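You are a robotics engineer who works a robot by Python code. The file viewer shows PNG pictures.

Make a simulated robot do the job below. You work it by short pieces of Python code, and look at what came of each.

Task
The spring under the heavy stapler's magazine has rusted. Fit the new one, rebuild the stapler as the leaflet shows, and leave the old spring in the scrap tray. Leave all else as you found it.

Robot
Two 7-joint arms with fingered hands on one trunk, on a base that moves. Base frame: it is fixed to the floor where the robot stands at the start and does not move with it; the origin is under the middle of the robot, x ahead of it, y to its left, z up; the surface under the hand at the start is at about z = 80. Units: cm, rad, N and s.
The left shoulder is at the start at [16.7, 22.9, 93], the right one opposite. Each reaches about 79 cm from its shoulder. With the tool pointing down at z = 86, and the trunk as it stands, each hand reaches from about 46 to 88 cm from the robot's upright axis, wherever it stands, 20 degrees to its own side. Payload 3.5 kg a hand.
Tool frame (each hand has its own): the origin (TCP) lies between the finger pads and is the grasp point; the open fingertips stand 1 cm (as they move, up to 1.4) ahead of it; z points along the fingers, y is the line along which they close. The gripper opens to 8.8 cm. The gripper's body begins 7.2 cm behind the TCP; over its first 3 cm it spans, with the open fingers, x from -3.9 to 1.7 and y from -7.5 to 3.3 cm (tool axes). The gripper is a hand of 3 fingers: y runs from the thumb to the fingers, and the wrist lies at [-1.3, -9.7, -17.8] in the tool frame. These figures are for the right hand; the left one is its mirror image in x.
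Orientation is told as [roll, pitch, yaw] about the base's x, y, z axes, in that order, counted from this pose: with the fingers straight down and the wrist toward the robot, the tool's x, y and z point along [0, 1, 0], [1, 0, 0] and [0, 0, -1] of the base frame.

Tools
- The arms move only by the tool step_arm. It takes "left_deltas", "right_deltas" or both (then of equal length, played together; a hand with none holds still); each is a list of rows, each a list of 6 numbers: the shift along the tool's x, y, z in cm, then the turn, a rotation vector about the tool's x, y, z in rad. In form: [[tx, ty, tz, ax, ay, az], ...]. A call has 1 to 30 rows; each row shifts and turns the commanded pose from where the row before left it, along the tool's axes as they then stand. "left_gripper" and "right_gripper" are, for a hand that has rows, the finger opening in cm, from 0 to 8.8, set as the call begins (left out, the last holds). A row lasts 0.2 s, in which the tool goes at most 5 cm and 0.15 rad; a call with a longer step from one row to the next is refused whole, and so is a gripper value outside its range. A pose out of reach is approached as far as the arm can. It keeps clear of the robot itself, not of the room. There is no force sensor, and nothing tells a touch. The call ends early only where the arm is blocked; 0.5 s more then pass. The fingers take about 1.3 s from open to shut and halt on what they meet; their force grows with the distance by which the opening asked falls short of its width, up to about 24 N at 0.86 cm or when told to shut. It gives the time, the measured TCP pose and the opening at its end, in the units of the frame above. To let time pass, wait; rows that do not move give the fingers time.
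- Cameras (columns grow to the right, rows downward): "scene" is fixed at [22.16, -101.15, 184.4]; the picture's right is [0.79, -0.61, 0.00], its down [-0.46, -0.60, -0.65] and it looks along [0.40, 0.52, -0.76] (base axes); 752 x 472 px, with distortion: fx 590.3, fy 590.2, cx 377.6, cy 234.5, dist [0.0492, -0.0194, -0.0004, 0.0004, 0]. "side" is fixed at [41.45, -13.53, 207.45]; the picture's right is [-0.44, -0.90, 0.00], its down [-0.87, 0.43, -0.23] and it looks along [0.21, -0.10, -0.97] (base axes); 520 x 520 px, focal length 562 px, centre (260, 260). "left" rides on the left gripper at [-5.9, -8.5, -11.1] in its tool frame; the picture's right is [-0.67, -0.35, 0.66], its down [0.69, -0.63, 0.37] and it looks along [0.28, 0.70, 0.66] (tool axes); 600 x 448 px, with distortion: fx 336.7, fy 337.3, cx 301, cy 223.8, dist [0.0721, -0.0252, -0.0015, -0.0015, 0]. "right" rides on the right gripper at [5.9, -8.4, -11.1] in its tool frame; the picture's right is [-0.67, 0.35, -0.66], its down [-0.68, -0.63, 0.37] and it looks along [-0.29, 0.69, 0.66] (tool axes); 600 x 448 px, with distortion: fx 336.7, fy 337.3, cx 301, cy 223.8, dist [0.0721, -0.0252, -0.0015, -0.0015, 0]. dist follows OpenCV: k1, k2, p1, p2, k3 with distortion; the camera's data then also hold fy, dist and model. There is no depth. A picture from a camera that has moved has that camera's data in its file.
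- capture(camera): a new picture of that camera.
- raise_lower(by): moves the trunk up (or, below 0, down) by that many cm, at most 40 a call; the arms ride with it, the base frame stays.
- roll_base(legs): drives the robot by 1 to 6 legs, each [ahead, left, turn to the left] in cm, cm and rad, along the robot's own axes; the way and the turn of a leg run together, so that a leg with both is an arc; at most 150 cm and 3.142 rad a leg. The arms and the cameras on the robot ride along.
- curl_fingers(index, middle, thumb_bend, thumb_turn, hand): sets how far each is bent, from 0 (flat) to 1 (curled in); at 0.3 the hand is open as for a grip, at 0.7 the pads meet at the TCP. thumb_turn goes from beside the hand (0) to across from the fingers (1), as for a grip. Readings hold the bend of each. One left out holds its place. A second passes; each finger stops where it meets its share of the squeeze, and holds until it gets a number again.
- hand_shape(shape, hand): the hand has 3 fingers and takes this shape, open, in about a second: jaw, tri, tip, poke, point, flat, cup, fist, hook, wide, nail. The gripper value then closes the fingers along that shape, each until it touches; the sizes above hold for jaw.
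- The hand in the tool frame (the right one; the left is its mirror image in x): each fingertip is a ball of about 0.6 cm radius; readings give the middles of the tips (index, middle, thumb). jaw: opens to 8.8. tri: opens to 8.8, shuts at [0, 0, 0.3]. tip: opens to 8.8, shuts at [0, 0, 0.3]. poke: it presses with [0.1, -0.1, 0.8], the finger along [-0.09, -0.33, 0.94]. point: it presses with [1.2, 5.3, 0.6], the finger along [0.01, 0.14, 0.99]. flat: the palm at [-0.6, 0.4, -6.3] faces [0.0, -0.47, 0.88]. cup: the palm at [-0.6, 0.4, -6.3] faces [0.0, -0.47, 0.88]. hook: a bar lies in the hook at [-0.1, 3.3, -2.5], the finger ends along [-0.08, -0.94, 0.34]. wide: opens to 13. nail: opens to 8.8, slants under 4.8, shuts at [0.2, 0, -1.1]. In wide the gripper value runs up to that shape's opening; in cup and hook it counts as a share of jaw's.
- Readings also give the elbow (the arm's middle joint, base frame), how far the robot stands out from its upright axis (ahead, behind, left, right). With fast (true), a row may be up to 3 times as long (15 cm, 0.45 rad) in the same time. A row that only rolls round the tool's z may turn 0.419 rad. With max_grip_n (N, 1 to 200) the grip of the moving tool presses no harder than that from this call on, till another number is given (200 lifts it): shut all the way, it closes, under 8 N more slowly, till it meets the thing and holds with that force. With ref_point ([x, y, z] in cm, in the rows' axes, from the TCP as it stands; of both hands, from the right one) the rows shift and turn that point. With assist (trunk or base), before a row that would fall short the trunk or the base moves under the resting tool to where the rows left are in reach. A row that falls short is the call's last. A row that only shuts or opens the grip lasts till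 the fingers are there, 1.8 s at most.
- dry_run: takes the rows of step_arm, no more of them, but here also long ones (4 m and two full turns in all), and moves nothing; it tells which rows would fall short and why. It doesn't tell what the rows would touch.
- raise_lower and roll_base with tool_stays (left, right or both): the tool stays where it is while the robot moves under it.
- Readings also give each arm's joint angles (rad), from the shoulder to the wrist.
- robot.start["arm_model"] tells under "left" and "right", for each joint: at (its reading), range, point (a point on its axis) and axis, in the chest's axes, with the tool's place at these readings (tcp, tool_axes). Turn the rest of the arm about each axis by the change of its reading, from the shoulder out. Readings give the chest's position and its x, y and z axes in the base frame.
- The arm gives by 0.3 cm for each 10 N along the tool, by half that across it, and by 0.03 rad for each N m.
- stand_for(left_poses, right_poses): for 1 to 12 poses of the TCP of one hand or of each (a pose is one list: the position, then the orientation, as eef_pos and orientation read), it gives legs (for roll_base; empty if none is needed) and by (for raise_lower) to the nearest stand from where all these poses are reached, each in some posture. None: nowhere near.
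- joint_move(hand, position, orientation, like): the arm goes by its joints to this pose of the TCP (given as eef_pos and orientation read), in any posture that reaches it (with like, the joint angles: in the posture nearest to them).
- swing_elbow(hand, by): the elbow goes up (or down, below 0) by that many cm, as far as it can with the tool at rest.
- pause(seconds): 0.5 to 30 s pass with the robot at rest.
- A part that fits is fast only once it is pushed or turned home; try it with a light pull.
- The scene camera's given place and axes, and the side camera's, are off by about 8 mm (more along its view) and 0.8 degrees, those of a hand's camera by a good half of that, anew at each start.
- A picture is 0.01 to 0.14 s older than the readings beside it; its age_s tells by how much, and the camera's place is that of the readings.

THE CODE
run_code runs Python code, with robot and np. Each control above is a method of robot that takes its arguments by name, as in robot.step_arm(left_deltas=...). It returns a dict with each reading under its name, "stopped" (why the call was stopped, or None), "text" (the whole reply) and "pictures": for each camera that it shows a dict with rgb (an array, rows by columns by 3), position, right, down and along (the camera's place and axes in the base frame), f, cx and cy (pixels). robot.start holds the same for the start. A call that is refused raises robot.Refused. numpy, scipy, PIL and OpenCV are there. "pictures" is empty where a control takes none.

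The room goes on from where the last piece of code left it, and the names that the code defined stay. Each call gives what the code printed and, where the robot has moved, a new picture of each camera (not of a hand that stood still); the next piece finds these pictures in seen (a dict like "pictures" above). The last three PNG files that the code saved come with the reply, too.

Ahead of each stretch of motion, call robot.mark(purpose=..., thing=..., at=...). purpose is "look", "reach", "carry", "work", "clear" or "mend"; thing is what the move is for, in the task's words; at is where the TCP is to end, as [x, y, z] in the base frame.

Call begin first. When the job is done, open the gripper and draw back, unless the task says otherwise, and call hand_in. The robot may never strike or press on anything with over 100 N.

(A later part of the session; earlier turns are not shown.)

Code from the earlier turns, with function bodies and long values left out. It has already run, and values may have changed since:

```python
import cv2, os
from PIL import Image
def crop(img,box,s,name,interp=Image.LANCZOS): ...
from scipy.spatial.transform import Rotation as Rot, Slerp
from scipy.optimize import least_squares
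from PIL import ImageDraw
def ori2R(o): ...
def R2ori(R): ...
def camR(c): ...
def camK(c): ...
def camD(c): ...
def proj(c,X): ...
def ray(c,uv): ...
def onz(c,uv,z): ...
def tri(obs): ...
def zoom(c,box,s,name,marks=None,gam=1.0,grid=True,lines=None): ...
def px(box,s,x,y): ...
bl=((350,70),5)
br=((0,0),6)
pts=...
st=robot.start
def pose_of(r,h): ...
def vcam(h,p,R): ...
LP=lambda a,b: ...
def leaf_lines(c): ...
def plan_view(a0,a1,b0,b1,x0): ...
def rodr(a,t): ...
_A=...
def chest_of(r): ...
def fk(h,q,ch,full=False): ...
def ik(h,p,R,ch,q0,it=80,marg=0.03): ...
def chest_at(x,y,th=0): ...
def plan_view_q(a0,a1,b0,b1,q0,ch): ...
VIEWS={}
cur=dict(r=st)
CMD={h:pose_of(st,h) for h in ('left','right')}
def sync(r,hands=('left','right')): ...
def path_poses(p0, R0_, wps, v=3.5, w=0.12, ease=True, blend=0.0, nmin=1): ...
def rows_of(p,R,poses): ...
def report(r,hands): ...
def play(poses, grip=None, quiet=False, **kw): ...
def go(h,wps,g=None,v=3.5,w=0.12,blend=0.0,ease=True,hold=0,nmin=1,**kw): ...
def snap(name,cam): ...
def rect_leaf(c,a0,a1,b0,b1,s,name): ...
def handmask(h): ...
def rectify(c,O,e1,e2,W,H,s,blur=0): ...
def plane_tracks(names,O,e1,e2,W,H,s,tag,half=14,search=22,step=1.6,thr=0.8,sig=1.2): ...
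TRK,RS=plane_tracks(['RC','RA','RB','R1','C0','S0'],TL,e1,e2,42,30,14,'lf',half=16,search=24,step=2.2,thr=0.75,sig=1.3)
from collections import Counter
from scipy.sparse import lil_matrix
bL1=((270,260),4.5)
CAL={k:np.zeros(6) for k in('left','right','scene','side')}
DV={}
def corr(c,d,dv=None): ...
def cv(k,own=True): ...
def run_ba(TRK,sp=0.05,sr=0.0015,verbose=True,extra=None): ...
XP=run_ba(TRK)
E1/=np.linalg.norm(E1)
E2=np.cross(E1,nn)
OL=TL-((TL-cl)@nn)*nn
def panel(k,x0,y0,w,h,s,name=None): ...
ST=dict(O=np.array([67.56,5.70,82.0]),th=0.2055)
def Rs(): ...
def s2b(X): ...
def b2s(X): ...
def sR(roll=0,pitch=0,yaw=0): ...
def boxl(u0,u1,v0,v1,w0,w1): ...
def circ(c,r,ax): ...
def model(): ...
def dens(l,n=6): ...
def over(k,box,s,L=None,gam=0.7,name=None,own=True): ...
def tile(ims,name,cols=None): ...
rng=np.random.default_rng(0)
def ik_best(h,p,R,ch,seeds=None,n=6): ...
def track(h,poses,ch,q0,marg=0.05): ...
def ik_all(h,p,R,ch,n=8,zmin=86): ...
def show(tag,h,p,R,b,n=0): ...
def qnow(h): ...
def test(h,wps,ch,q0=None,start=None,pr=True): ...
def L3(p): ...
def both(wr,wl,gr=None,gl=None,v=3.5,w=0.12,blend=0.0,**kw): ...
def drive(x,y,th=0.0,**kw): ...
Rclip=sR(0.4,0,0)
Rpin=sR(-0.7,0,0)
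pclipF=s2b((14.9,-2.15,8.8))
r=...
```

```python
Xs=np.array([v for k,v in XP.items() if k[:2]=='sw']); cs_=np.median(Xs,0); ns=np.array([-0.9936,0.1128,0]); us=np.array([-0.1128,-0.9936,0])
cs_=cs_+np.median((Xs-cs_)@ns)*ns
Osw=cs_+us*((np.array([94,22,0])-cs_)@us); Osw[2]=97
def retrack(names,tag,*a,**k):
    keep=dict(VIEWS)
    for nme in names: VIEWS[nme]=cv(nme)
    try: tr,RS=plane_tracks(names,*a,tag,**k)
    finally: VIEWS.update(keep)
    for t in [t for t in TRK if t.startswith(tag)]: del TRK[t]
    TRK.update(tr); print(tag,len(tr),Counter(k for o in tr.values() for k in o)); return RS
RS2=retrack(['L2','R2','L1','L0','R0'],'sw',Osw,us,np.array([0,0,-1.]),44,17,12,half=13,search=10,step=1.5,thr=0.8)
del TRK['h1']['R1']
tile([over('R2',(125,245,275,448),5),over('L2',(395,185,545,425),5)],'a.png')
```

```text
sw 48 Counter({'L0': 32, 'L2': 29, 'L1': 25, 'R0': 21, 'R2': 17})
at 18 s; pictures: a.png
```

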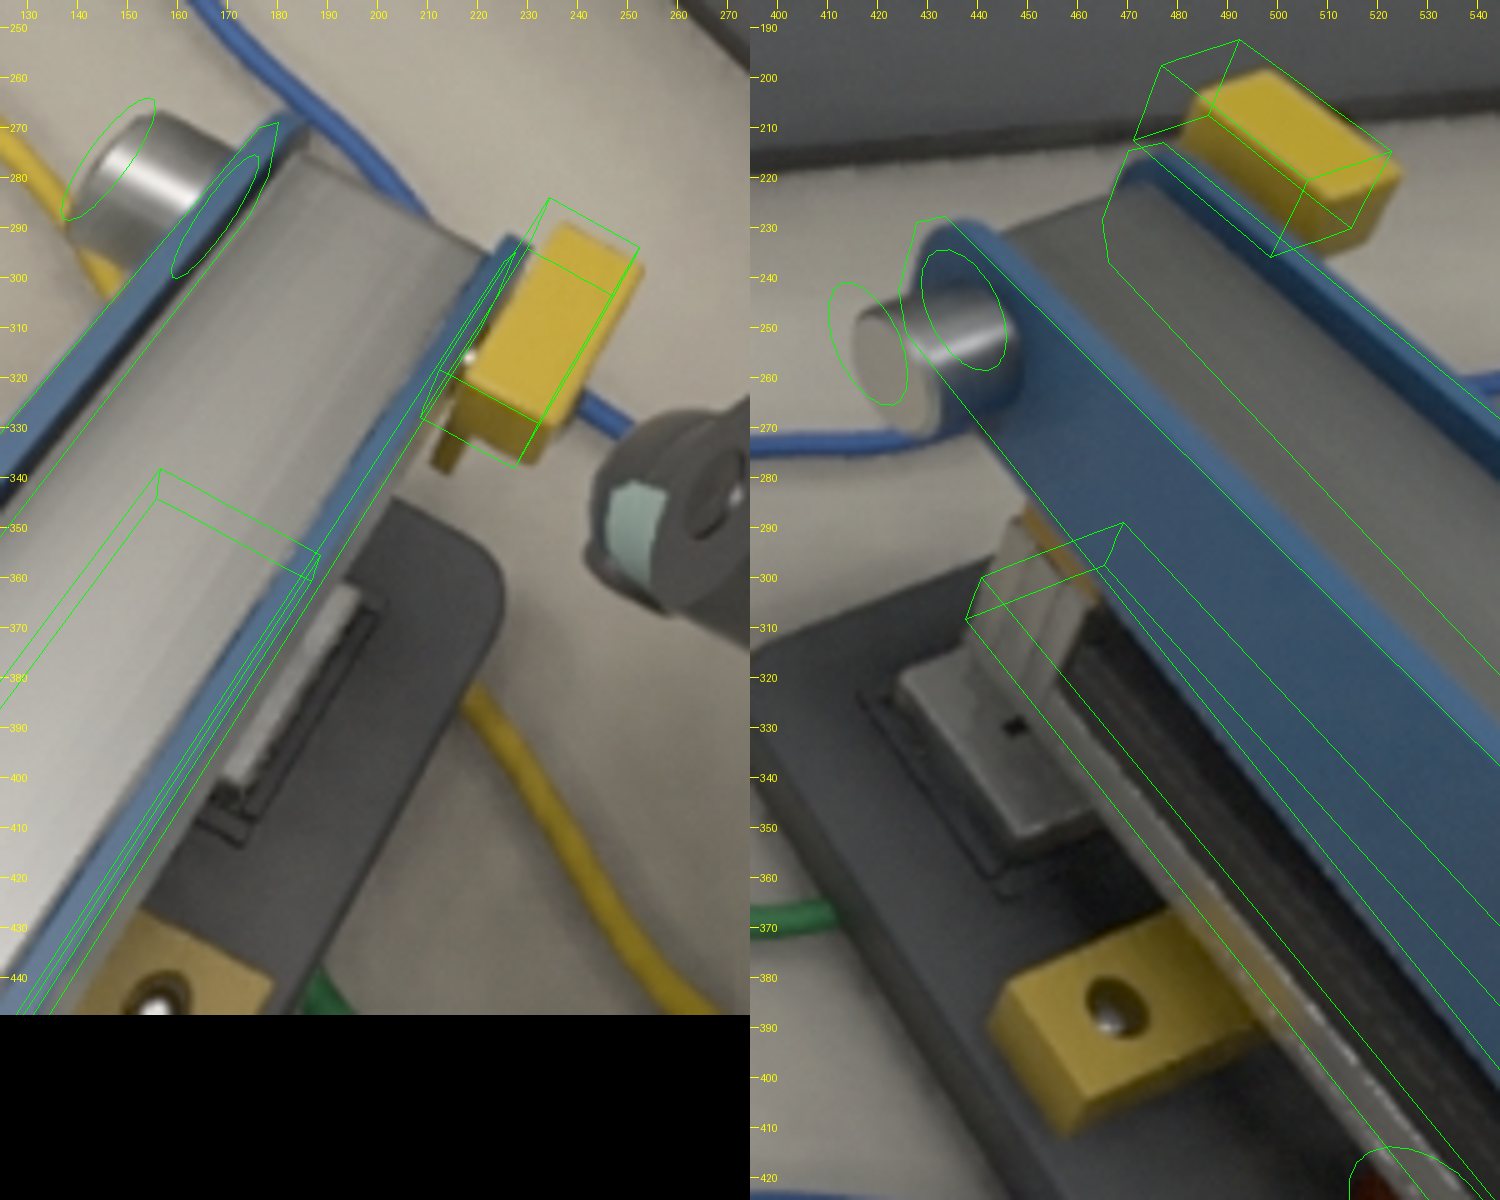

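```python
import inspect
bR2=((125,245),5); bL2=((395,185),5)
for nme,a,b in [('cFL',(564,220),(446,90)),('cFR',(646,264),(520,66)),('cRR',(549,435),(653,172)),('cRL',(465,388),(578,203))]:
    TRK['clipF'+nme]={'R2':px(*bR2,*a),'L2':px(*bL2,*b)}
TRK['guideholeL']={'L2':px(*bL2,368,1007),'L0':px(*bl,320,465)}
TRK['guideFR']={'R2':px(*bR2,275,983),'R0':px(*br,746,240),'L1':px(*bL1,388,236)}
LEVEL=[['nutRF','nutRR','nutLF','nutLR'],['bc1','bc2','bc3','bc4'],['h1','h2','h3'],['guideholeL','guideholeR']]
def run_ba(TRK,sp=0.05,sr=0.0015,verbose=True,show=None):
    names=sorted({k for o in TRK.values() for k in o}); hv=[k for k in names if VIEWS[k]['hand'] in('left','right')]
    cams=list(CAL); keys=list(TRK); cs={k:cv(k) for k in names}
    X0=np.array([tri([(cs[k],uv) for k,uv in TRK[t].items()])[0] for t in keys])
    obs={k:([i for i,t in enumerate(keys) if k in TRK[t]],np.array([TRK[t][k] for t in keys if k in TRK[t]])) for k in names}
    sig={k:np.array([0.2 if keys[i][:2] in('lf','sw','au') else 0.5 for i in obs[k][0]])[:,None] for k in names}
    prs=[(keys.index(g[0]),keys.index(t)) for g in LEVEL for t in g[1:]]
    nc=24+6*len(hv); x0=np.r_[np.concatenate([CAL[k] for k in cams]),np.concatenate([DV.get(k,np.zeros(6)) for k in hv]),X0.ravel()]
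    pri=np.r_[np.tile([.3,.3,.3,.005,.005,.005],2),np.tile([.6,.6,1.0,.009,.009,.009],2),np.tile([sp]*3+[sr]*3,len(hv))]
    def res(x):
        X=x[nc:].reshape(-1,3); out=[]
        for k in names:
            i=cams.index(VIEWS[k]['hand']); dv=x[24+6*hv.index(k):][:6] if k in hv else None
            e=((proj(corr(VIEWS[k],x[6*i:6*i+6],dv),X[obs[k][0]])-obs[k][1])/sig[k]).ravel()
            out.append(e/(1+(e/2.0)**2)**0.35)
        return np.concatenate(out+[x[:nc]/pri,[(X[a,2]-X[b,2])/0.02 for a,b in prs]])
    m=len(res(x0)); Sp=lil_matrix((m,len(x0))); r0=0
    for k in names:
        i=cams.index(VIEWS[k]['hand'])
        for j in obs[k][0]:
            Sp[r0:r0+2,6*i:6*i+6]=1; Sp[r0:r0+2,nc+3*j:nc+3*j+3]=1
            if k in hv: Sp[r0:r0+2,24+6*hv.index(k):30+6*hv.index(k)]=1
            r0+=2
    for j in range(nc): Sp[r0+j,j]=1
    for j,(a,b) in enumerate(prs): Sp[r0+nc+j,nc+3*a+2]=1; Sp[r0+nc+j,nc+3*b+2]=1
    from scipy.optimize._numdiff import approx_derivative, group_columns
    Sp=Sp.tocsr(); grp=group_columns(Sp); x=x0
    for it in range(30):
        J=approx_derivative(res,x,method='2-point',abs_step=1e-6,sparsity=(Sp,grp)); e=res(x)
        H=(J.T@J).toarray(); dx=-np.linalg.solve(H+1e-6*np.eye(len(x)),J.T@e); a=1
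        while np.sum(res(x+a*dx)**2)>e@e and a>0.01: a/=2
        x=x+a*dx
        if np.abs(a*dx[:nc]).max()<2e-4 and it>3: break
    sg=np.sqrt(np.diag(np.linalg.inv(H+1e-6*np.eye(len(x)))))
    for i,k in enumerate(cams):
        CAL[k]=x[6*i:6*i+6]
        if verbose and i<2: print(k,CAL[k][:3],(CAL[k][3:]*1000).round(1),'+-',sg[6*i:6*i+3].round(2),(sg[6*i+3:6*i+6]*1000).round(1))
    for i,k in enumerate(hv): DV[k]=x[24+6*i:30+6*i]
    X=x[nc:].reshape(-1,3)
    for k in (names if show is None else show):
        e=np.linalg.norm(proj(cv(k),X[obs[k][0]])-obs[k][1],axis=1); print(k,len(e),'med %.2f max %.1f %s'%(np.median(e),e.max(),keys[obs[k][0][e.argmax()]]),(np.r_[DV[k][:3],DV[k][3:]*1000].round(2) if k in DV else ''))
    return dict(zip(keys,X))
XP=run_ba(TRK)
def fit_st():
    N=np.array([XP[k] for k in('nutRF','nutRR','nutLF','nutLR')]); g=(XP['guideholeL']+XP['guideholeR'])/2
    d=g-N.mean(0); ST['th']=np.arctan2(d[1],d[0]); ST['O']=np.r_[(N[0]+N[2])[:2]/2,N[:,2].mean()-1.45]; print(ST)
fit_st()
for k in XP:
    if k[:2] not in('lf','sw'): print(k,XP[k],b2s(XP[k]))
```

```text
left [ 0.1   -0.374 -0.415] [ 3.7 -0.2  2.7] +- [0.12 0.11 0.14] [1.9 2.1 1.7]
right [-0.063  0.3    0.638] [ 1.  -1.2  0.6] +- [0.09 0.09 0.14] [1.6 1.6 1.4]
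C0 115 med 0.07 max 2.2 lf76 
L0 36 med 0.08 max 0.4 guideholeL [-0.03  0.02  0.   -0.09  0.69  0.68]
L1 30 med 0.04 max 0.8 guideFR [-0.02 -0.    0.01  0.05  0.7   0.02]
L2 34 med 0.05 max 0.7 clipFcRR [ 0.05 -0.01  0.02  0.5  -1.79  0.18]
R0 26 med 0.04 max 0.3 nutRF [ 0.02 -0.   -0.01 -0.8  -0.77  0.61]
R1 40 med 0.09 max 11.3 lf76 [ 0.    0.05 -0.01  1.27  0.01  1.39]
R2 22 med 0.06 max 0.6 clipFcRR [-0.01 -0.   -0.03 -0.09  1.45 -0.37]
RA 34 med 0.06 max 4.5 lf76 [-0.04 -0.03 -0.02 -1.14  0.84 -0.74]
RB 31 med 0.04 max 0.1 lf55 [-0.01  0.06 -0.03  1.21  0.51  0.83]
RC 33 med 0.04 max 0.1 lf107 [ 0.04 -0.06  0.07 -0.33 -1.57 -1.12]
S0 87 med 0.12 max 9.7 lf77 
{'O': array([67.631,  5.465, 82.026]), 'th': np.float64(0.20610403744999048)}
nutRF [68.743  0.187 83.477] [ 0.008 -5.393  1.451]
nutRR [63.06  -0.995 83.475] [-5.796 -5.388  1.448]
nutLF [66.519 10.742 83.477] [-0.008  5.393  1.451]
nutLR [60.855  9.569 83.476] [-5.792  5.404  1.45 ]
guideholeR [77.323  5.426 83.193] [ 9.479 -2.021  1.167]
h1 [ 73.314 -52.929  83.555] [ -6.387 -58.321   1.529]
h2 [ 72.899 -57.418  83.555] [ -7.712 -62.63    1.529]
h3 [ 72.386 -62.404  83.556] [ -9.235 -67.406   1.53 ]
bc1 [ 66.89  -29.78   80.279] [ -7.938 -34.347  -1.747]
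bc2 [ 85.285 -31.624  80.28 ] [  9.691 -39.917  -1.746]
bc3 [ 63.514 -64.439  80.281] [-18.335 -67.582  -1.745]
bc4 [ 44.098 -62.728  80.278] [-36.991 -61.933  -1.748]
clipFcFL [83.363  6.958 91.303] [15.705 -1.758  9.277]
clipFcFR [83.537  5.996 91.347] [15.678 -2.735  9.321]
clipFcRR [81.598  5.607 91.238] [13.701 -2.719  9.212]
clipFcRL [81.438  6.52  91.154] [13.731 -1.792  9.128]
guideholeL [76.502  9.392 83.192] [9.488 2.029 1.166]
guideFR [78.227  4.6   83.118] [10.195 -3.015  1.092]
at 18 s; pictures: none, as the robot has not moved
```

```python
for t in('lf76','lf77'): TRK.pop(t,None)
def tool_pose(k,own=True):
    # tool pose that goes with view k, from the camera's reported place and the nominal mount
    c=VIEWS[k]; h=c['hand']; t,M=HEN[h]; R=camR(c).T@M; p=c['position']-R@t
    if own and k in DV:
        cc=corr(c,CAL[h]); dR=Rot.from_rotvec(DV[k][3:]).as_matrix(); p=cc['position']+DV[k][:3]+dR@(p-cc['position']); R=dR@R
    return p,R
def fit_hen():
    for h in('left','right'):
        T=[];M=[]
        for k,c in VIEWS.items():
            if c['hand']==h:
                p,R=pose_of(c['reading'],h); T.append(R.T@(c['position']-p)); M.append(camR(c)@R)
        HEN[h]=(np.mean(T,0),Rot.from_matrix(M).mean().as_matrix()); print(h,len(T),np.mean(T,0),np.std(T,0))
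HEN={}; fit_hen()
def ball(c,X,r=0.6):
    d=X-c['position']; d/=np.linalg.norm(d); a1=np.cross(d,[0.3,0.2,1]); a1/=np.linalg.norm(a1); a2=np.cross(d,a1)
    return proj(c,[X+r*(a1*np.cos(q)+a2*np.sin(q)) for q in np.linspace(0,6.29,24)])
def tips_of(k):
    p,R=tool_pose(k); c=VIEWS[k]; return np.array(c['reading'][c['hand']+'_fingertips'])@R.T+p
TT=np.vstack([tips_of('R2'),tips_of('L2')])
ims=[]
for k,bx in [('R2',(0,90,100,190)),('R2',(290,180,390,280)),('R2',(230,305,330,405)),('L2',(480,40,580,140)),('L2',(225,200,325,300)),('L2',(270,300,370,400))]:
    c=cv(k); ims.append(zoom(c,bx,4,None,gam=0.5,lines=[ball(c,X) for X in TT]))
tile(ims,'a.png',3)
```

```text
left 3 [ -5.754  -8.465 -11.057] [0.058 0.062 0.04 ]
right 6 [  5.869  -8.503 -11.094] [0.055 0.051 0.075]
at 18 s; pictures: a.png
```

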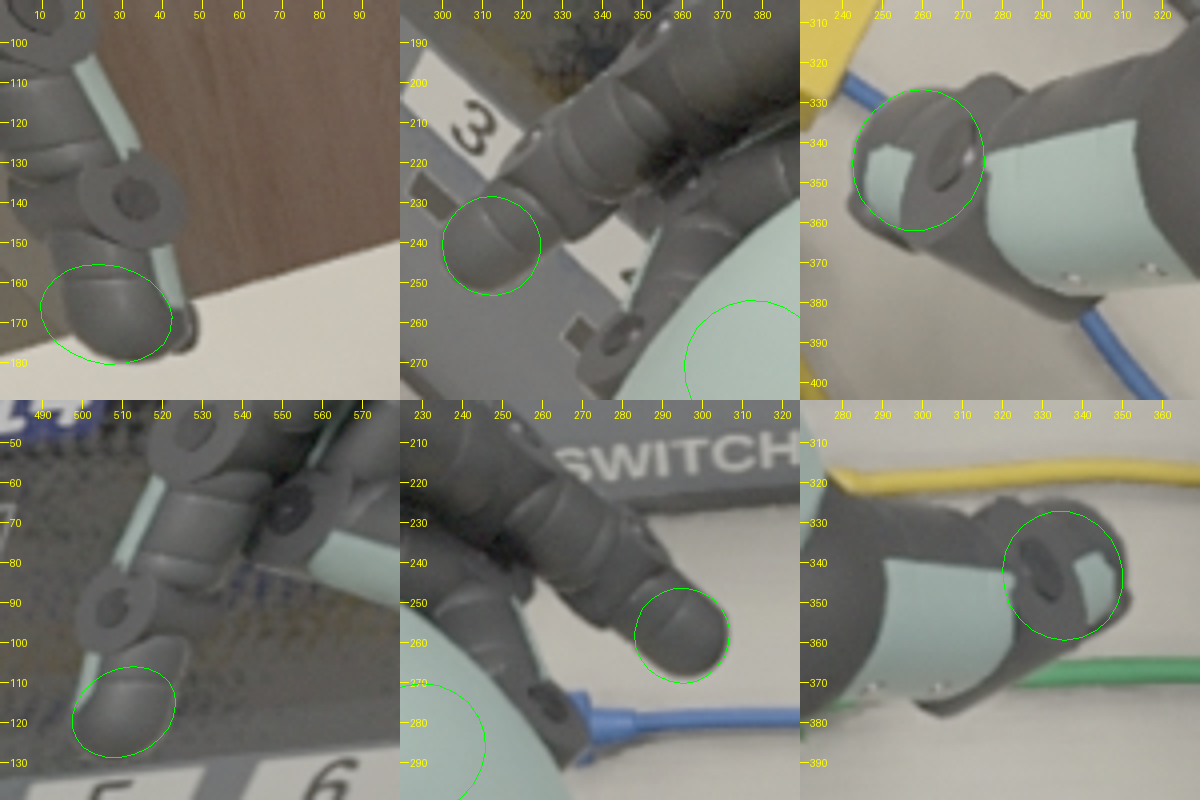

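```python
import copy
sv=(copy.deepcopy(CAL),copy.deepcopy(DV))
for k in DV: DV[k]=np.zeros(6)
_=run_ba(TRK,sp=0.002,sr=0.00005)
CAL.update(sv[0]); DV.update(sv[1])
for k,c in VIEWS.items():
    h=c['hand']
    if h in HEN:
        p,R=pose_of(c['reading'],h); p1,R1=tool_pose(k,False); p2,R2=tool_pose(k,True)
        print(k,'eef-cam',(p-p1).round(2),(Rot.from_matrix(R@R1.T).as_rotvec()*1000).round(1),'BA-cam',(p2-p1).round(2),(Rot.from_matrix(R2@R1.T).as_rotvec()*1000).round(1))
```

```text
left [ 0.258 -0.553 -0.413] [ 2.6 -0.9  3.1] +- [0.06 0.04 0.08] [1.  0.9 0.5]
right [0.475 0.565 0.74 ] [  3.2 -10.7   4.8] +- [0.04 0.04 0.07] [0.7 0.7 0.6]
C0 113 med 0.15 max 0.7 lf18 
L0 36 med 0.12 max 0.8 sw20 [ 0.    0.    0.    0.   -0.01  0.  ]
L1 30 med 0.12 max 0.5 sw23 [-0.   -0.   -0.   -0.    0.02 -0.  ]
L2 34 med 0.05 max 0.6 clipFcRR [ 0.  0.  0.  0. -0.  0.]
R0 26 med 0.14 max 2.0 guideFR [ 0.   -0.    0.   -0.01 -0.01 -0.01]
R1 38 med 0.13 max 0.5 bc2 [ 0.    0.   -0.    0.01  0.    0.02]
R2 22 med 0.08 max 3.4 guideFR [-0.    0.   -0.   -0.    0.01  0.  ]
RA 33 med 0.08 max 1.1 lf2 [-0.    0.   -0.    0.01  0.03  0.  ]
RB 31 med 0.05 max 3.0 lf10 [-0.    0.   -0.    0.01  0.02  0.03]
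RC 33 med 0.07 max 3.0 lf9 [ 0.   -0.    0.   -0.01 -0.04 -0.04]
S0 85 med 0.18 max 1.4 lf90 
L0 eef-cam [-0.09  0.08 -0.01] [-0.4 -0.2  0.3] BA-cam [-0.04  0.02 -0.  ] [-0.1  0.7  0.7]
R0 eef-cam [0.06 0.07 0.07] [-1.  -1.2  2.4] BA-cam [ 0.03 -0.01  0.  ] [-0.8 -0.8  0.6]
L1 eef-cam [ 0.06 -0.03 -0.04] [ 0.4 -0.3 -0.4] BA-cam [-0.03 -0.    0.  ] [0.  0.7 0. ]
R1 eef-cam [-0.06 -0.01 -0.  ] [ 1.  -0.8  1.4] BA-cam [ 0.01  0.07 -0.01] [1.3 0.  1.4]
RA eef-cam [-0.05 -0.09  0.01] [-0.1 -0.2  0.9] BA-cam [-0.05 -0.05 -0.02] [-1.1  0.8 -0.7]
RC eef-cam [ 0.04 -0.11  0.11] [ 0.  -2.1 -3.3] BA-cam [ 0.05 -0.08  0.09] [-0.3 -1.6 -1.1]
RB eef-cam [ 0.04  0.13 -0.12] [2.  2.6 1.3] BA-cam [-0.01  0.08 -0.04] [1.2 0.5 0.8]
R2 eef-cam [-0.05  0.05 -0.04] [-1.2  2.3 -0.3] BA-cam [-0.03 -0.01 -0.04] [-0.1  1.5 -0.4]
L2 eef-cam [ 0.03 -0.    0.07] [-0.1  0.4 -0.3] BA-cam [ 0.07 -0.01  0.03] [ 0.5 -1.8  0.2]
at 18 s; pictures: none, as the robot has not moved
```

```python
def avg_pose(c):
    h=c['hand']; t,M=HEN[h]; R1=camR(c).T@M; p1=c['position']-R1@t; p,R=pose_of(c['reading'],h)
    return (p+p1)/2, Rot.from_matrix([R,R1]).mean().as_matrix()
def fuse(c):
    if c['hand'] in HEN and 'tool' not in c:
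        p,R=avg_pose(c); t,M=HEN[c['hand']]; Mb=M@R.T
        c.update(position=p+R@t,right=Mb[0],down=Mb[1],along=Mb[2],tool=(p,R))
HEN['right']=(np.array([5.85,-8.49,-11.08]),HEN['right'][1]); HEN['left']=(np.array([-5.79,-8.48,-11.07]),HEN['left'][1])
for c in VIEWS.values(): fuse(c)
def snap(name,cam):
    r=robot.capture(camera=cam); c=r['pictures'][cam]; VIEWS[name]=c; c['hand']=cam; c['reading']={k:x for k,x in cur['r'].items() if k!='pictures'}; fuse(c); DV.pop(name,None)
    if cam in CMD: c['cmd']=CMD[cam]
    return c
def trim(k,a=0.6):
    h=VIEWS[k]['hand']; p,R=tool_pose(k); p0,R0_=CMD[h]
    dr=Rot.from_matrix(R@R0_.T).as_rotvec()
    CMD[h]=(p0+a*(p-p0),Rot.from_rotvec(a*dr).as_matrix()@R0_); print('trim',h,(p-p0).round(2),(dr*1000).round(1))
XP=run_ba(TRK,sp=0.04,sr=0.001,show=[]); fit_st()
cF=np.mean([XP['clipF'+k] for k in('cFL','cFR','cRR','cRL')],0); print(b2s(cF))
trim('R2',0.7); trim('L2',0.9)
Rclip=sR(0.4,0,0); Rpin=sR(-0.7,0,0)
pclipF=cF+Rs()@np.array([0,-0.04,-0.55])-Rclip@np.array([-0.04,-0.05,0.3])
robot.mark(purpose='reach',thing="the stapler's front clip",at=L3(pclipF))
r=go('right',[(pclipF,Rclip)],g=3.2,v=1.5)
snap('R3','right'); snap('L3','left')
TT=tips_of('R3'); print(b2s(TT))
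tile([zoom(cv('R3'),(215,225,365,375),4,None,gam=0.6),zoom(cv('L3'),(440,130,590,280),4,None,gam=0.6,lines=[ball(cv('L3'),X) for X in TT[[0,2]]])],'a.png')
```

```text
left [ 0.006 -0.381 -0.418] [2.8 0.6 2.3] +- [0.1  0.1  0.13] [1.6 1.8 1.5]
right [-0.056  0.243  0.616] [ 0.5 -1.5  0.8] +- [0.08 0.08 0.12] [1.4 1.4 1.2]
{'O': array([67.624,  5.505, 82.069]), 'th': np.float64(0.20650560356147526)}
[14.717 -2.25   9.228]
trim right [ 0.08 -0.02  0.02] [-3.   1.9 -4.5]
trim left [-0.2  -0.1   0.25] [ 1.2  4.  -0.2]
right p [82.44  6.16 90.96] o [0.396 0.002 0.211] gap 3.08 err [-0.124 -0.053 -0.079] [-0.004  0.001  0.004] q [ 2.243  0.583 -1.145  1.161 -2.143  1.384 -2.482]
[[16.774 -2.257  8.65 ]
 [14.431 -4.565 12.3  ]
 [12.534 -2.316  8.771]]
at 19 s; pictures: scene, right, side, a.png
```

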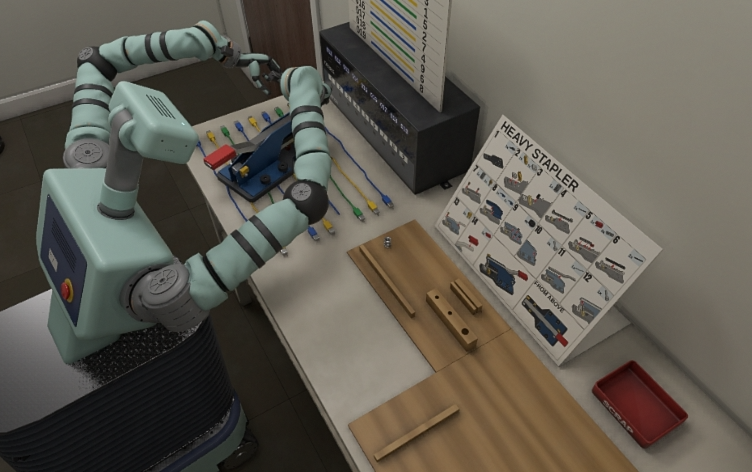

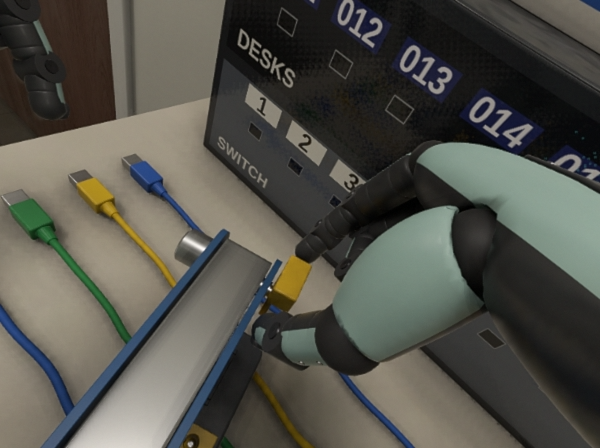

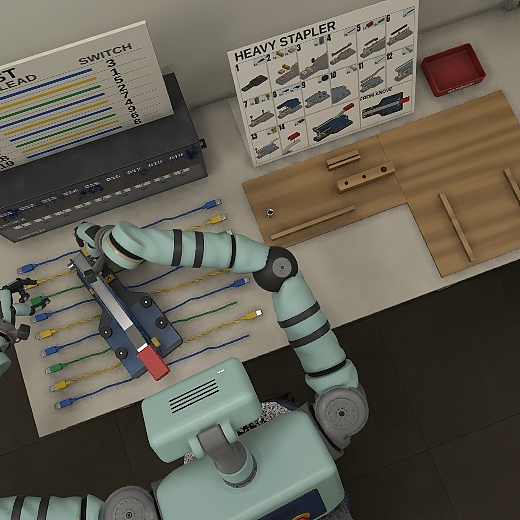

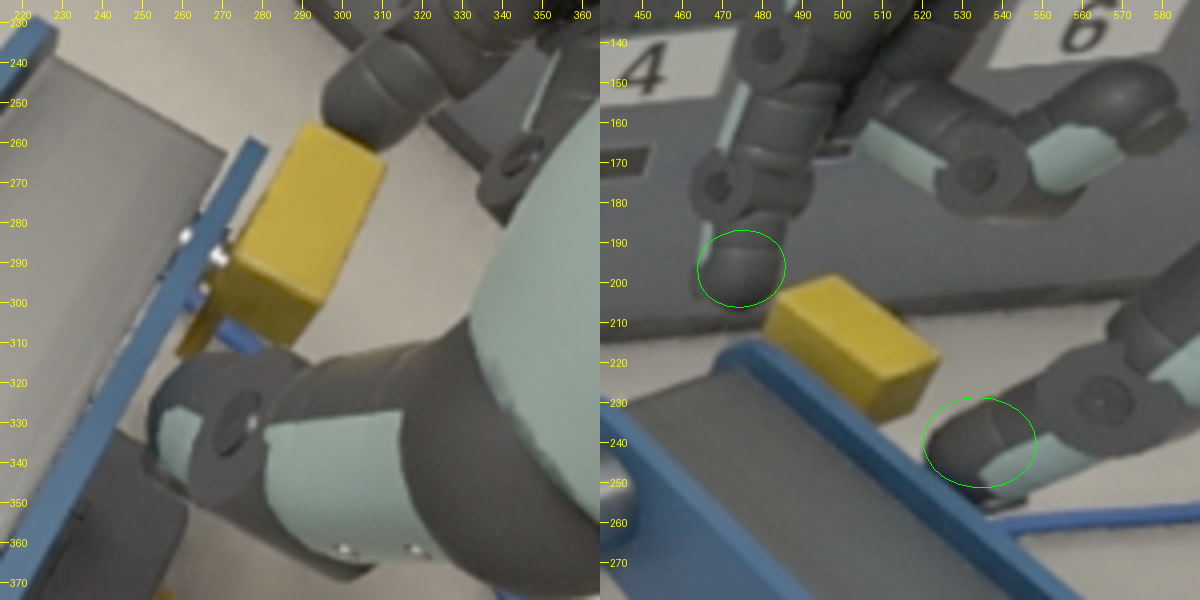

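```python
def grip(h,g,f=None,rows=1):
    kw={} if f is None else dict(max_grip_n=f)
    r=play({h:[CMD[h]]*rows},{h:g},**kw); print('tips',r[h+'_fingertips']); return r
def shift(h,d,v=0.5,g=None,**kw):
    p,R=CMD[h]; return go(h,[(p+np.array(d,float),R)],v=v,g=g,**kw)
r=grip('right',0,20)
snap('R4','right'); snap('L4','left'); GR={'clipF':(CMD['right'],tool_pose('R4'))}
robot.mark(purpose='work',thing="the stapler's front clip",at=L3(CMD['right'][0]+[0,0,2.4]))
r=shift('right',[0,0,0.8],v=0.25); snap('R5','right'); snap('L5','left'); print(r['right_fingertips'])
tile([zoom(cv(k),bx,3,None,gam=0.6) for k,bx in [('R4',(215,225,365,375)),('R5',(215,225,365,375)),('L4',(440,130,590,280)),('L5',(440,130,590,280))]],'a.png')
```

```text
right p [82.43  6.17 90.99] o [0.396 0.002 0.211] gap 1.45 err [-0.134 -0.043 -0.049] [-0.004  0.001  0.004] q [ 2.243  0.583 -1.145  1.159 -2.143  1.386 -2.482]
tips [[0.05, 1.24, 0.35], [-0.78, -0.29, -4.35], [0.02, -1.48, 0.22]]
right p [82.45  6.21 91.92] o [0.396 0.002 0.211] gap 1.45 err [-0.114 -0.003  0.081] [-0.004  0.001  0.004] q [ 2.26   0.578 -1.145  1.138 -2.133  1.396 -2.498]
[[0.0, 1.21, 0.24], [-0.75, -0.18, -4.89], [0.04, -1.42, 0.28]]
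at 22 s; pictures: scene, right, side, a.png
```

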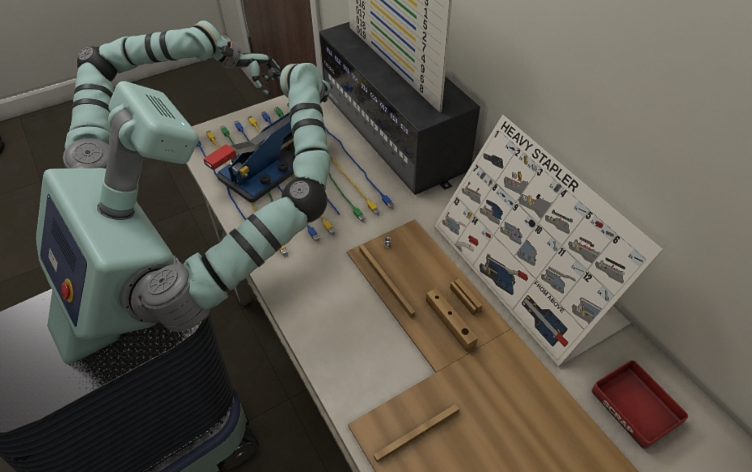

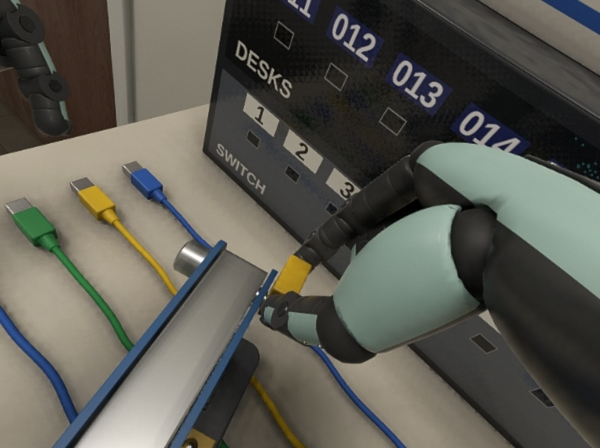

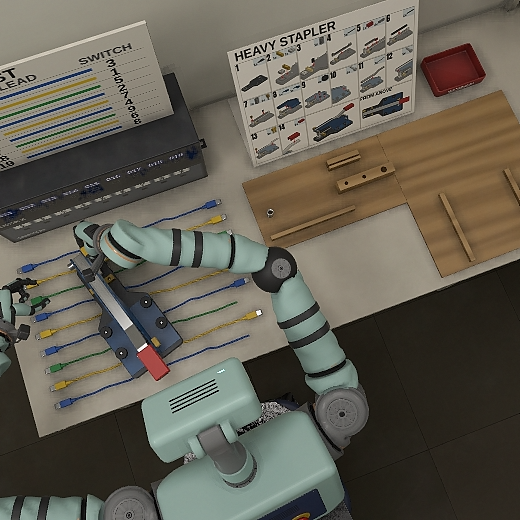

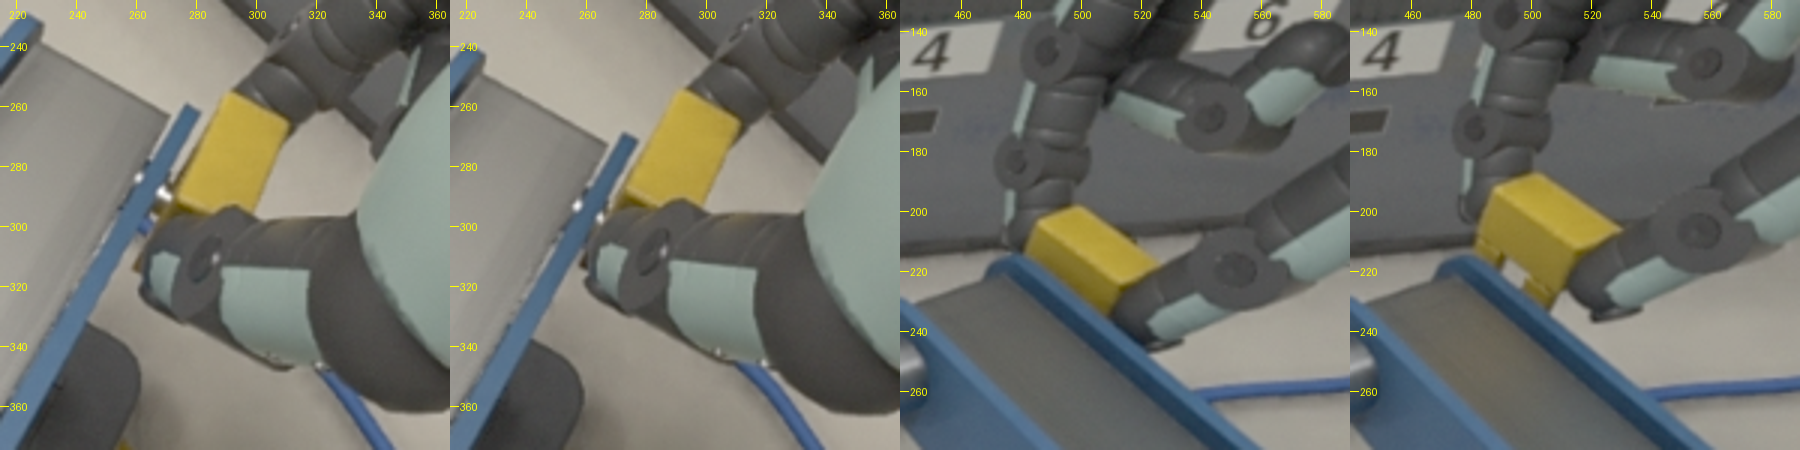

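```python
r=shift('right',[0,0,2.2],v=0.8); snap('R6','right'); snap('L6','left')
for k in('slot_a','slot_b'):
    print(k,tri([(cv('S0'),pts[k][0][1]),(cv('C0'),pts[k][1][1])]))
tile([zoom(cv('R6'),(225,240,325,340),6,None,gam=0.6),zoom(cv('L6'),(470,140,570,240),6,None,gam=0.6),zoom(cv('R1'),(225,250,325,350),6,None,gam=0.7)],'a.png')
```

```text
right p [82.55  6.29 93.88] o [0.396 0.004 0.211] gap 1.45 err [-0.014  0.077 -0.159] [-0.005  0.003  0.005] q [ 2.304  0.569 -1.143  1.086 -2.107  1.426 -2.541]
slot_a (array([ 79.474, -51.473,  82.374]), [[-0.0, -0.1], [-0.1, 0.1]])
slot_b (array([ 78.566, -59.481,  82.555]), [[-0.0, -0.0], [-0.0, 0.0]])
at 24 s; pictures: scene, right, side, a.png
```

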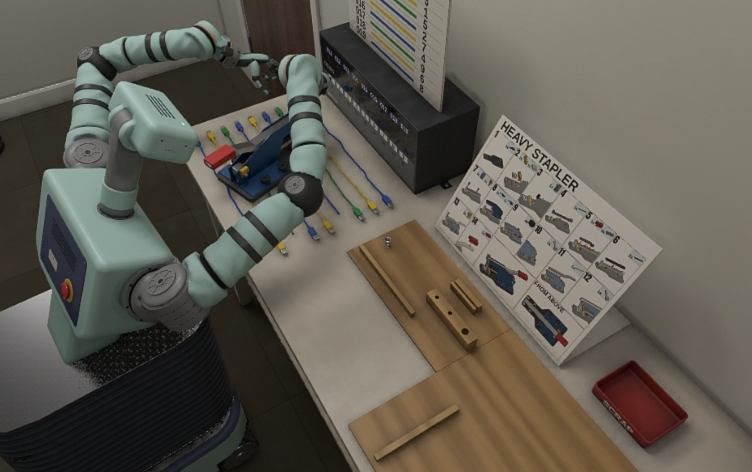

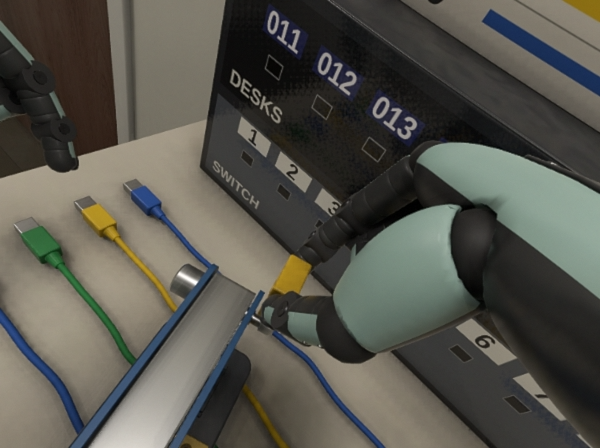

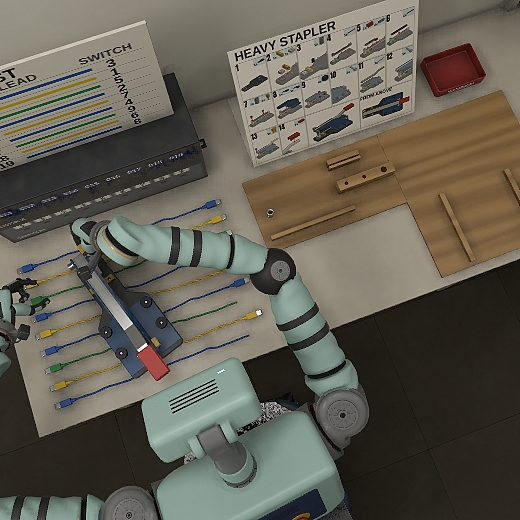

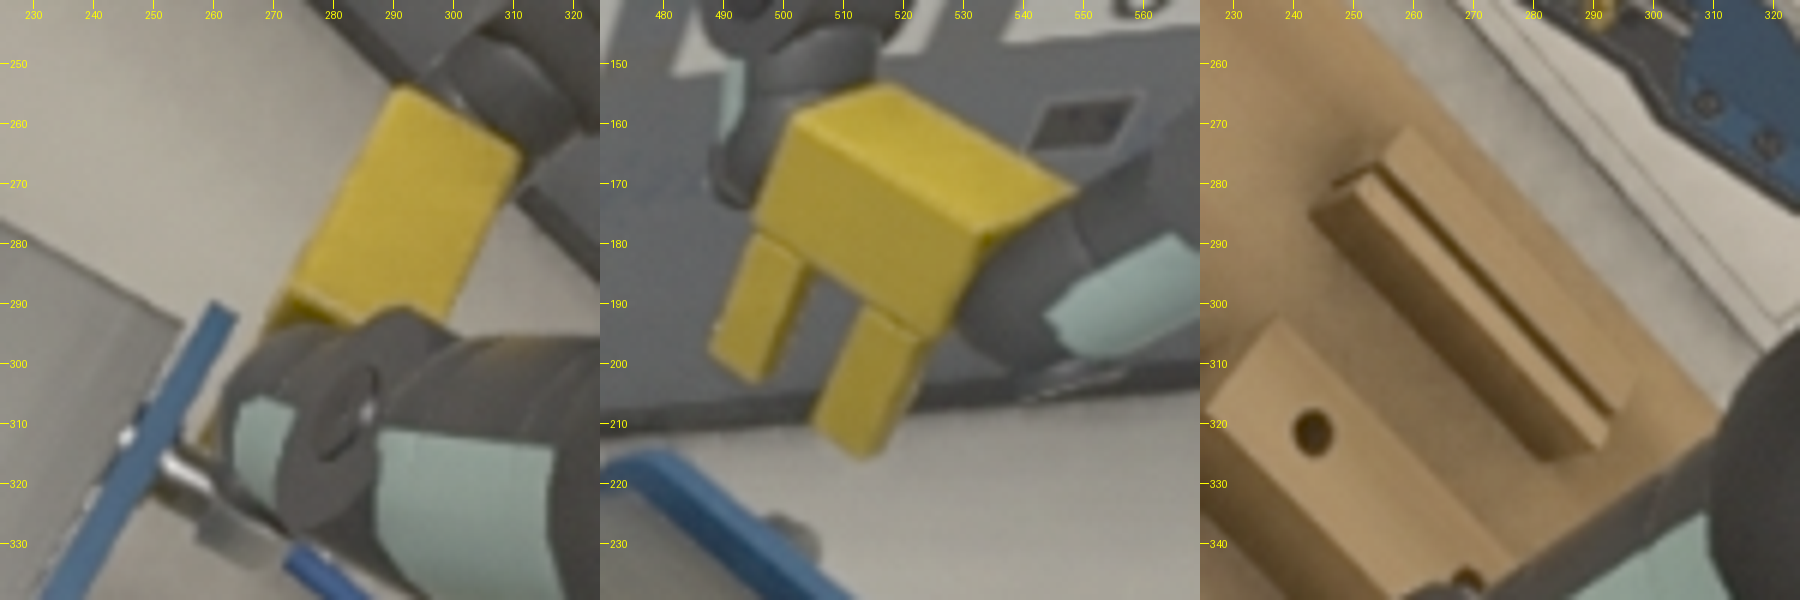

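```python
bL=((470,140),6); bR=((225,240),6)
def clip_pts(d):
    hl,th,hh,lh,lo,li,lt=d
    return dict(FL=(hl,0,0),FR=(hl,-th,0),RR=(-hl,-th,0),RL=(-hl,0,0),bFL=(hl,0,-hh),f1=(lo,0,-lh),f2=(li,0,-lh),r1=(-li,0,-lh),r2=(-lo,0,-lh),r3=(-lo,-lt,-lh))
ob=[('L6',k,px(*bL,*v)) for k,v in dict(FL=(192,115),FR=(290,83),RR=(478,190),RL=(385,237),bFL=(152,215),f1=(107,348),f2=(157,385),r1=(210,425),r2=(262,462),r3=(283,455)).items()]+[('R6',k,px(*bR,*v)) for k,v in dict(FL=(400,82),FR=(523,155),RL=(290,285)).items()]
def f(x):
    Q=clip_pts(x[6:]); Rm=Rot.from_rotvec(x[3:6]).as_matrix()
    return np.concatenate([proj(cv(k),s2b(x[:3]+Rm@np.array(Q[n_])))[0]-uv for k,n_,uv in ob]+[(x[6:]-[1,1,1.2,2.5,0.9,0.35,0.25])/0.3,x[3:6]/0.05])
s_=least_squares(f,np.r_[14.7,-1.77,12.2,0,0,0,1,1,1.2,2.5,0.9,0.35,0.25]); print(s_.x,np.abs(s_.fun).max())
def clip_lines(d=(1,1,1.2,2.5,0.9,0.35,0.25)):
    hl,th,hh,lh,lo,li,lt=d
    return boxl(-hl,hl,-th,0,-hh,0)+boxl(li,lo,-lt,0,-lh,-hh)+boxl(-lo,-li,-lt,0,-lh,-hh)
print(b2s(tool_pose('R6')[0]),b2s(tool_pose('R4')[0]))
# slot edges in R1
c=cv('R1'); b_=((225,250),6)
for z in (82.3,82.45):
  for nm,xy in dict(nearA=(150,180),nearAi=(170,167),farAi=(182,160),farA=(210,126),nearB=(400,450),nearBi=(412,428),farBi=(418,412),farB=(437,380)).items():
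    X=onz(c,px(*b_,*xy),z); print(nm,Rot.from_euler('z',0.113).apply(X).round(2),end=' ')
  print()
```

```text
[14.724 -1.68  12.285 -0.024  0.021 -0.011  0.978  0.991  1.125  2.632  0.917  0.319  0.228] 2.327546924321979
[14.804 -2.373 11.885] [14.726 -2.391  8.943]
nearA [ 84.11 -42.13  82.3 ] nearAi [ 84.7 -42.3  82.3] farAi [ 85.05 -42.41  82.3 ] farA [ 86.19 -42.43  82.3 ] nearB [ 84.18 -50.45  82.3 ] nearBi [ 84.8  -50.43  82.3 ] farBi [ 85.2  -50.36  82.3 ] farB [ 86.17 -50.37  82.3 ] 
nearA [ 84.   -42.09  82.45] nearAi [ 84.59 -42.25  82.45] farAi [ 84.94 -42.37  82.45] farA [ 86.08 -42.39  82.45] nearB [ 84.08 -50.37  82.45] nearBi [ 84.69 -50.36  82.45] farBi [ 85.09 -50.29  82.45] farB [ 86.06 -50.29  82.45]
at 24 s; pictures: none, as the robot has not moved
```

```python
Rb=Rot.from_euler('z',-0.113).as_matrix()   # board frame
bb=lambda X:np.array(X,float)@Rb.T; b2bd=lambda X:np.array(X,float)@Rb
CLD=(0.99,1.0,1.17,2.6,0.92,0.32,0.24)
p4,R4=tool_pose('R4')
IN={'clip':(R4.T@Rs()@np.array([-0.03,0.66,0.33]),R4.T@Rs())}   # clip origin and axes in the tool frame
def tool_for(key,po,Ro):
    t,M=IN[key]; R=Ro@M.T; return po-R@t,R
def obj_of(key,pose):
    t,M=IN[key]; return pose[0]+pose[1]@t,pose[1]@M
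Rslot=Rb@Rot.from_euler('z',-np.pi/2).as_matrix()
SL=dict(x=84.93,z=82.4)
def slot_pose(y,up): return tool_for('clip',bb([SL['x']+0.12,y,SL['z']+2.6+up]),Rslot)
tgt=slot_pose(-49.2,1.2)
robot.mark(purpose='carry',thing="the stapler's front clip",at=L3(slot_pose(-49.2,-1.4)[0]))
r=go('right',[(np.array([76,-26,96.]),ori2R([0.4,0,-0.8])),(tgt[0]+[-0.5,2.5,3],tgt[1]),tgt],blend=1.5,w=0.11)
snap('R7','right')
def objlines(c,key,L,pose):
    po,Ro=obj_of(key,pose); return [proj(c,dens(l)@Ro.T+po) for l in L]
def slot_lines(): return boxl(SL['x']-0.8,SL['x']-0.2,-50.35,-42.3,80.28,SL['z'])+boxl(SL['x']+0.2,SL['x']+1.2,-50.35,-42.3,80.28,SL['z'])
c=cv('R7'); zoom(c,(100,230,340,448),5,'a.png',gam=0.7,lines=objlines(c,'clip',clip_lines(CLD),tool_pose('R7'))+[proj(c,bb(dens(l))) for l in slot_lines()])
```

```text
right p [ 78.45 -58.52  85.96] o [ 0.404  0.002 -1.674] gap 1.4 err [ 0.149 -0.088  0.09 ] [-0.    -0.008  0.004] q [ 2.042  1.662 -1.438  1.489 -2.672  1.895 -1.67 ]
at 28 s; pictures: scene, right, side, a.png
```

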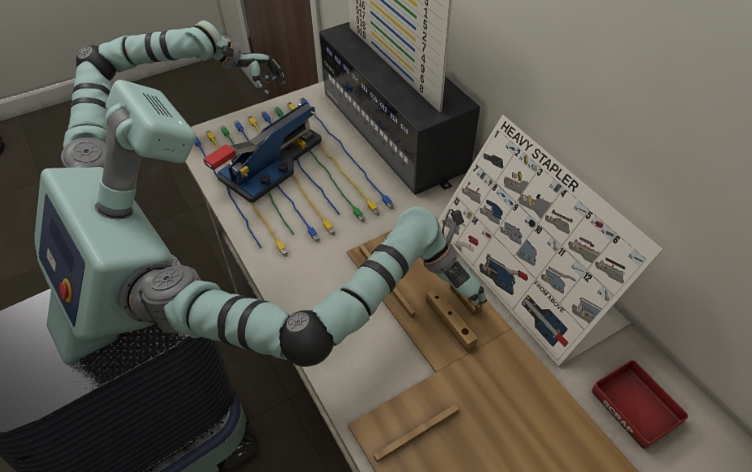

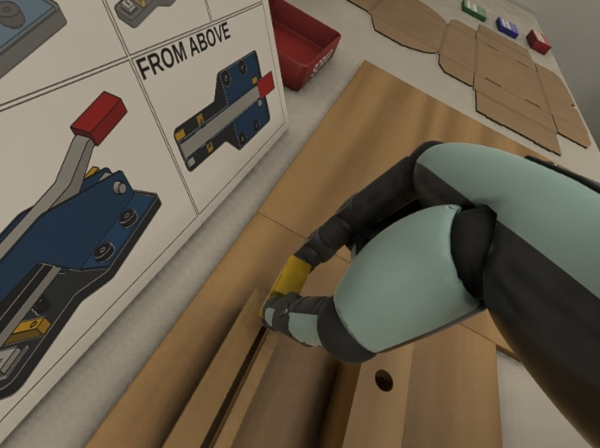

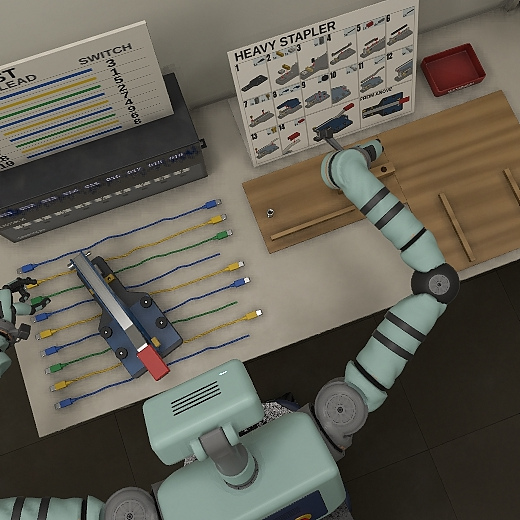

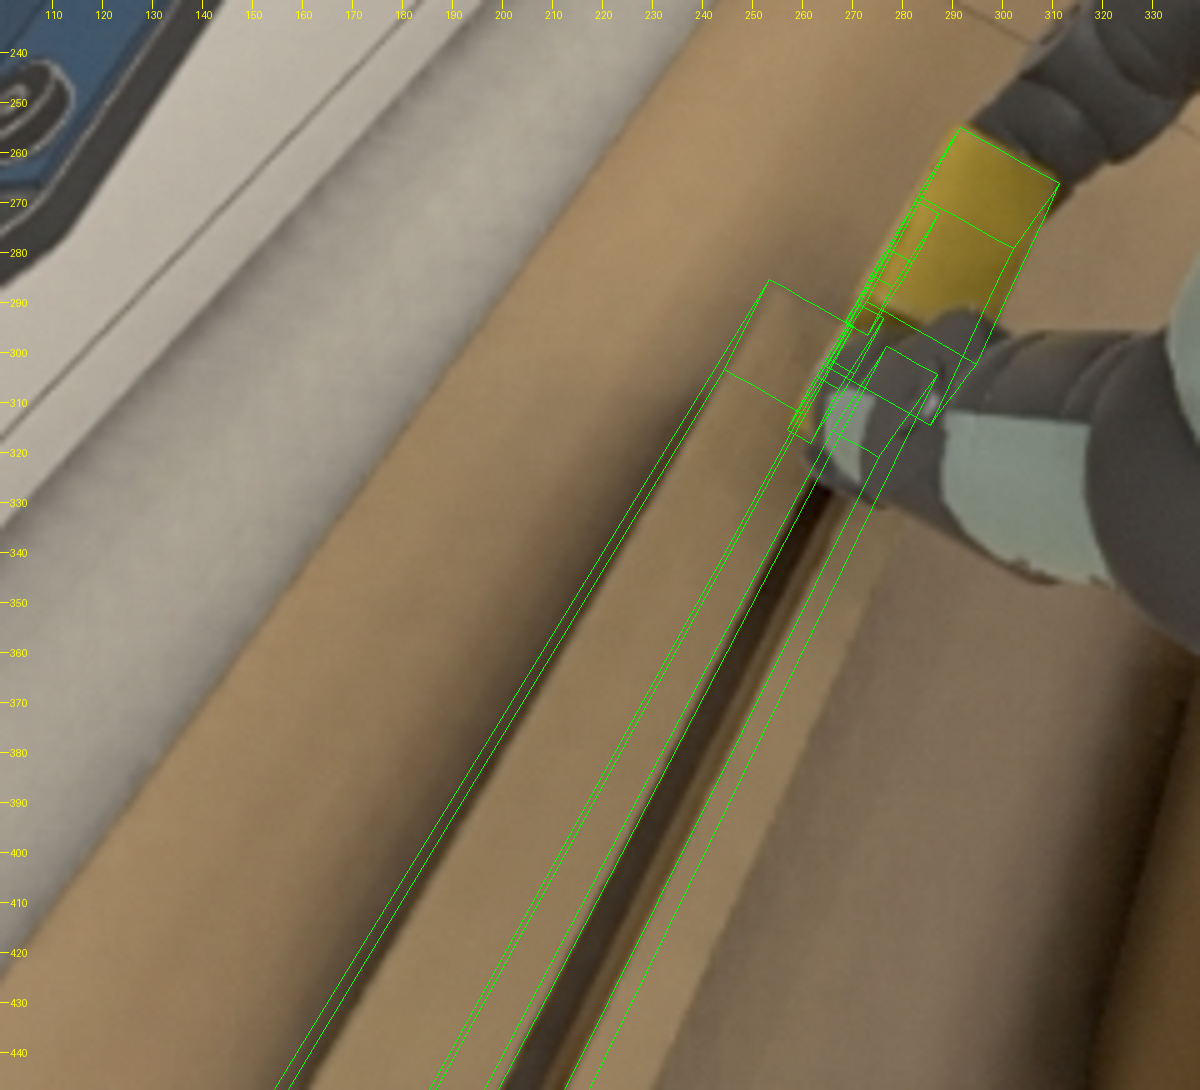

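```python
RS=retrack(['RC','RA','RB','R1','R7','C0','S0'],'lf',OL,E1,E2,42,30,14,half=16,search=12,step=2.0,thr=0.8,sig=1.3)
XP=run_ba(TRK,sp=0.04,sr=0.001,show=['R7']); fit_st()
def ortho(k,O,e1,e2,r1,r2,s,gam=0.7,tick=0.5,lines=None):
    # picture of the plane O+a*e1+b*e2, a to the right over r1, b downward over r2 (may run backwards)
    a=np.linspace(r1[0],r1[1],int(abs(r1[1]-r1[0])*s)); b=np.linspace(r2[0],r2[1],int(abs(r2[1]-r2[0])*s))
    A,B=np.meshgrid(a,b); c=cv(k); uv=proj(c,(O+A[...,None]*e1+B[...,None]*e2).reshape(-1,3)).reshape(*A.shape,2).astype(np.float32)
    im=cv2.remap(c['rgb'],uv[...,0],uv[...,1],cv2.INTER_CUBIC); im=Image.fromarray((255*(im/255.)**gam).astype(np.uint8)); d=ImageDraw.Draw(im)
    fx=lambda v:(v-a[0])/(a[1]-a[0]); fy=lambda v:(v-b[0])/(b[1]-b[0])
    for v in np.arange(np.ceil(min(r1)/tick)*tick,max(r1),tick):
        d.line([fx(v),0,fx(v),8],fill=(255,255,0)); d.text((fx(v)-10,9),'%.1f'%v,fill=(255,255,0))
        for w_ in np.arange(np.ceil(min(r2)/tick)*tick,max(r2),tick): d.ellipse([fx(v)-1,fy(w_)-1,fx(v)+1,fy(w_)+1],fill=(0,255,255))
    for v in np.arange(np.ceil(min(r2)/tick)*tick,max(r2),tick):
        d.line([0,fy(v),8,fy(v)],fill=(255,255,0)); d.text((10,fy(v)-5),'%.1f'%v,fill=(255,255,0))
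    for l in lines or []: d.line([(fx(x),fy(y)) for x,y in l],fill=(0,255,0))
    return im
Z=np.array([0,0,1.])
tile([ortho(k,Z*82.4,Rb[:,0],Rb[:,1],(83,87),(-41.5,-51),80) for k in('R7','R1','S0','C0')],'a.png')
print(b2bd(cv('R7')['position']), b2bd(obj_of('clip',tool_pose('R7'))[0]))
```

```text
lf 114 Counter({'C0': 113, 'S0': 113, 'R1': 40, 'RA': 33, 'RB': 33, 'RC': 30, 'R7': 12})
left [-0.029 -0.364 -0.423] [2.5 0.5 2.3] +- [0.09 0.09 0.08] [1.6 1.8 1.4]
right [-0.118  0.239  0.604] [ 1.3 -1.7  0.6] +- [0.06 0.06 0.06] [1.1 1.2 1.1]
R7 12 med 0.02 max 0.1 lf69 [ 0.01 -0.02 -0.01 -0.1  -0.18  0.  ]
{'O': array([67.615,  5.555, 82.071]), 'th': np.float64(0.2066947639222097)}
[ 85.531 -41.09   97.764] [ 85.24  -49.31   86.219]
at 28 s; pictures: a.png
```

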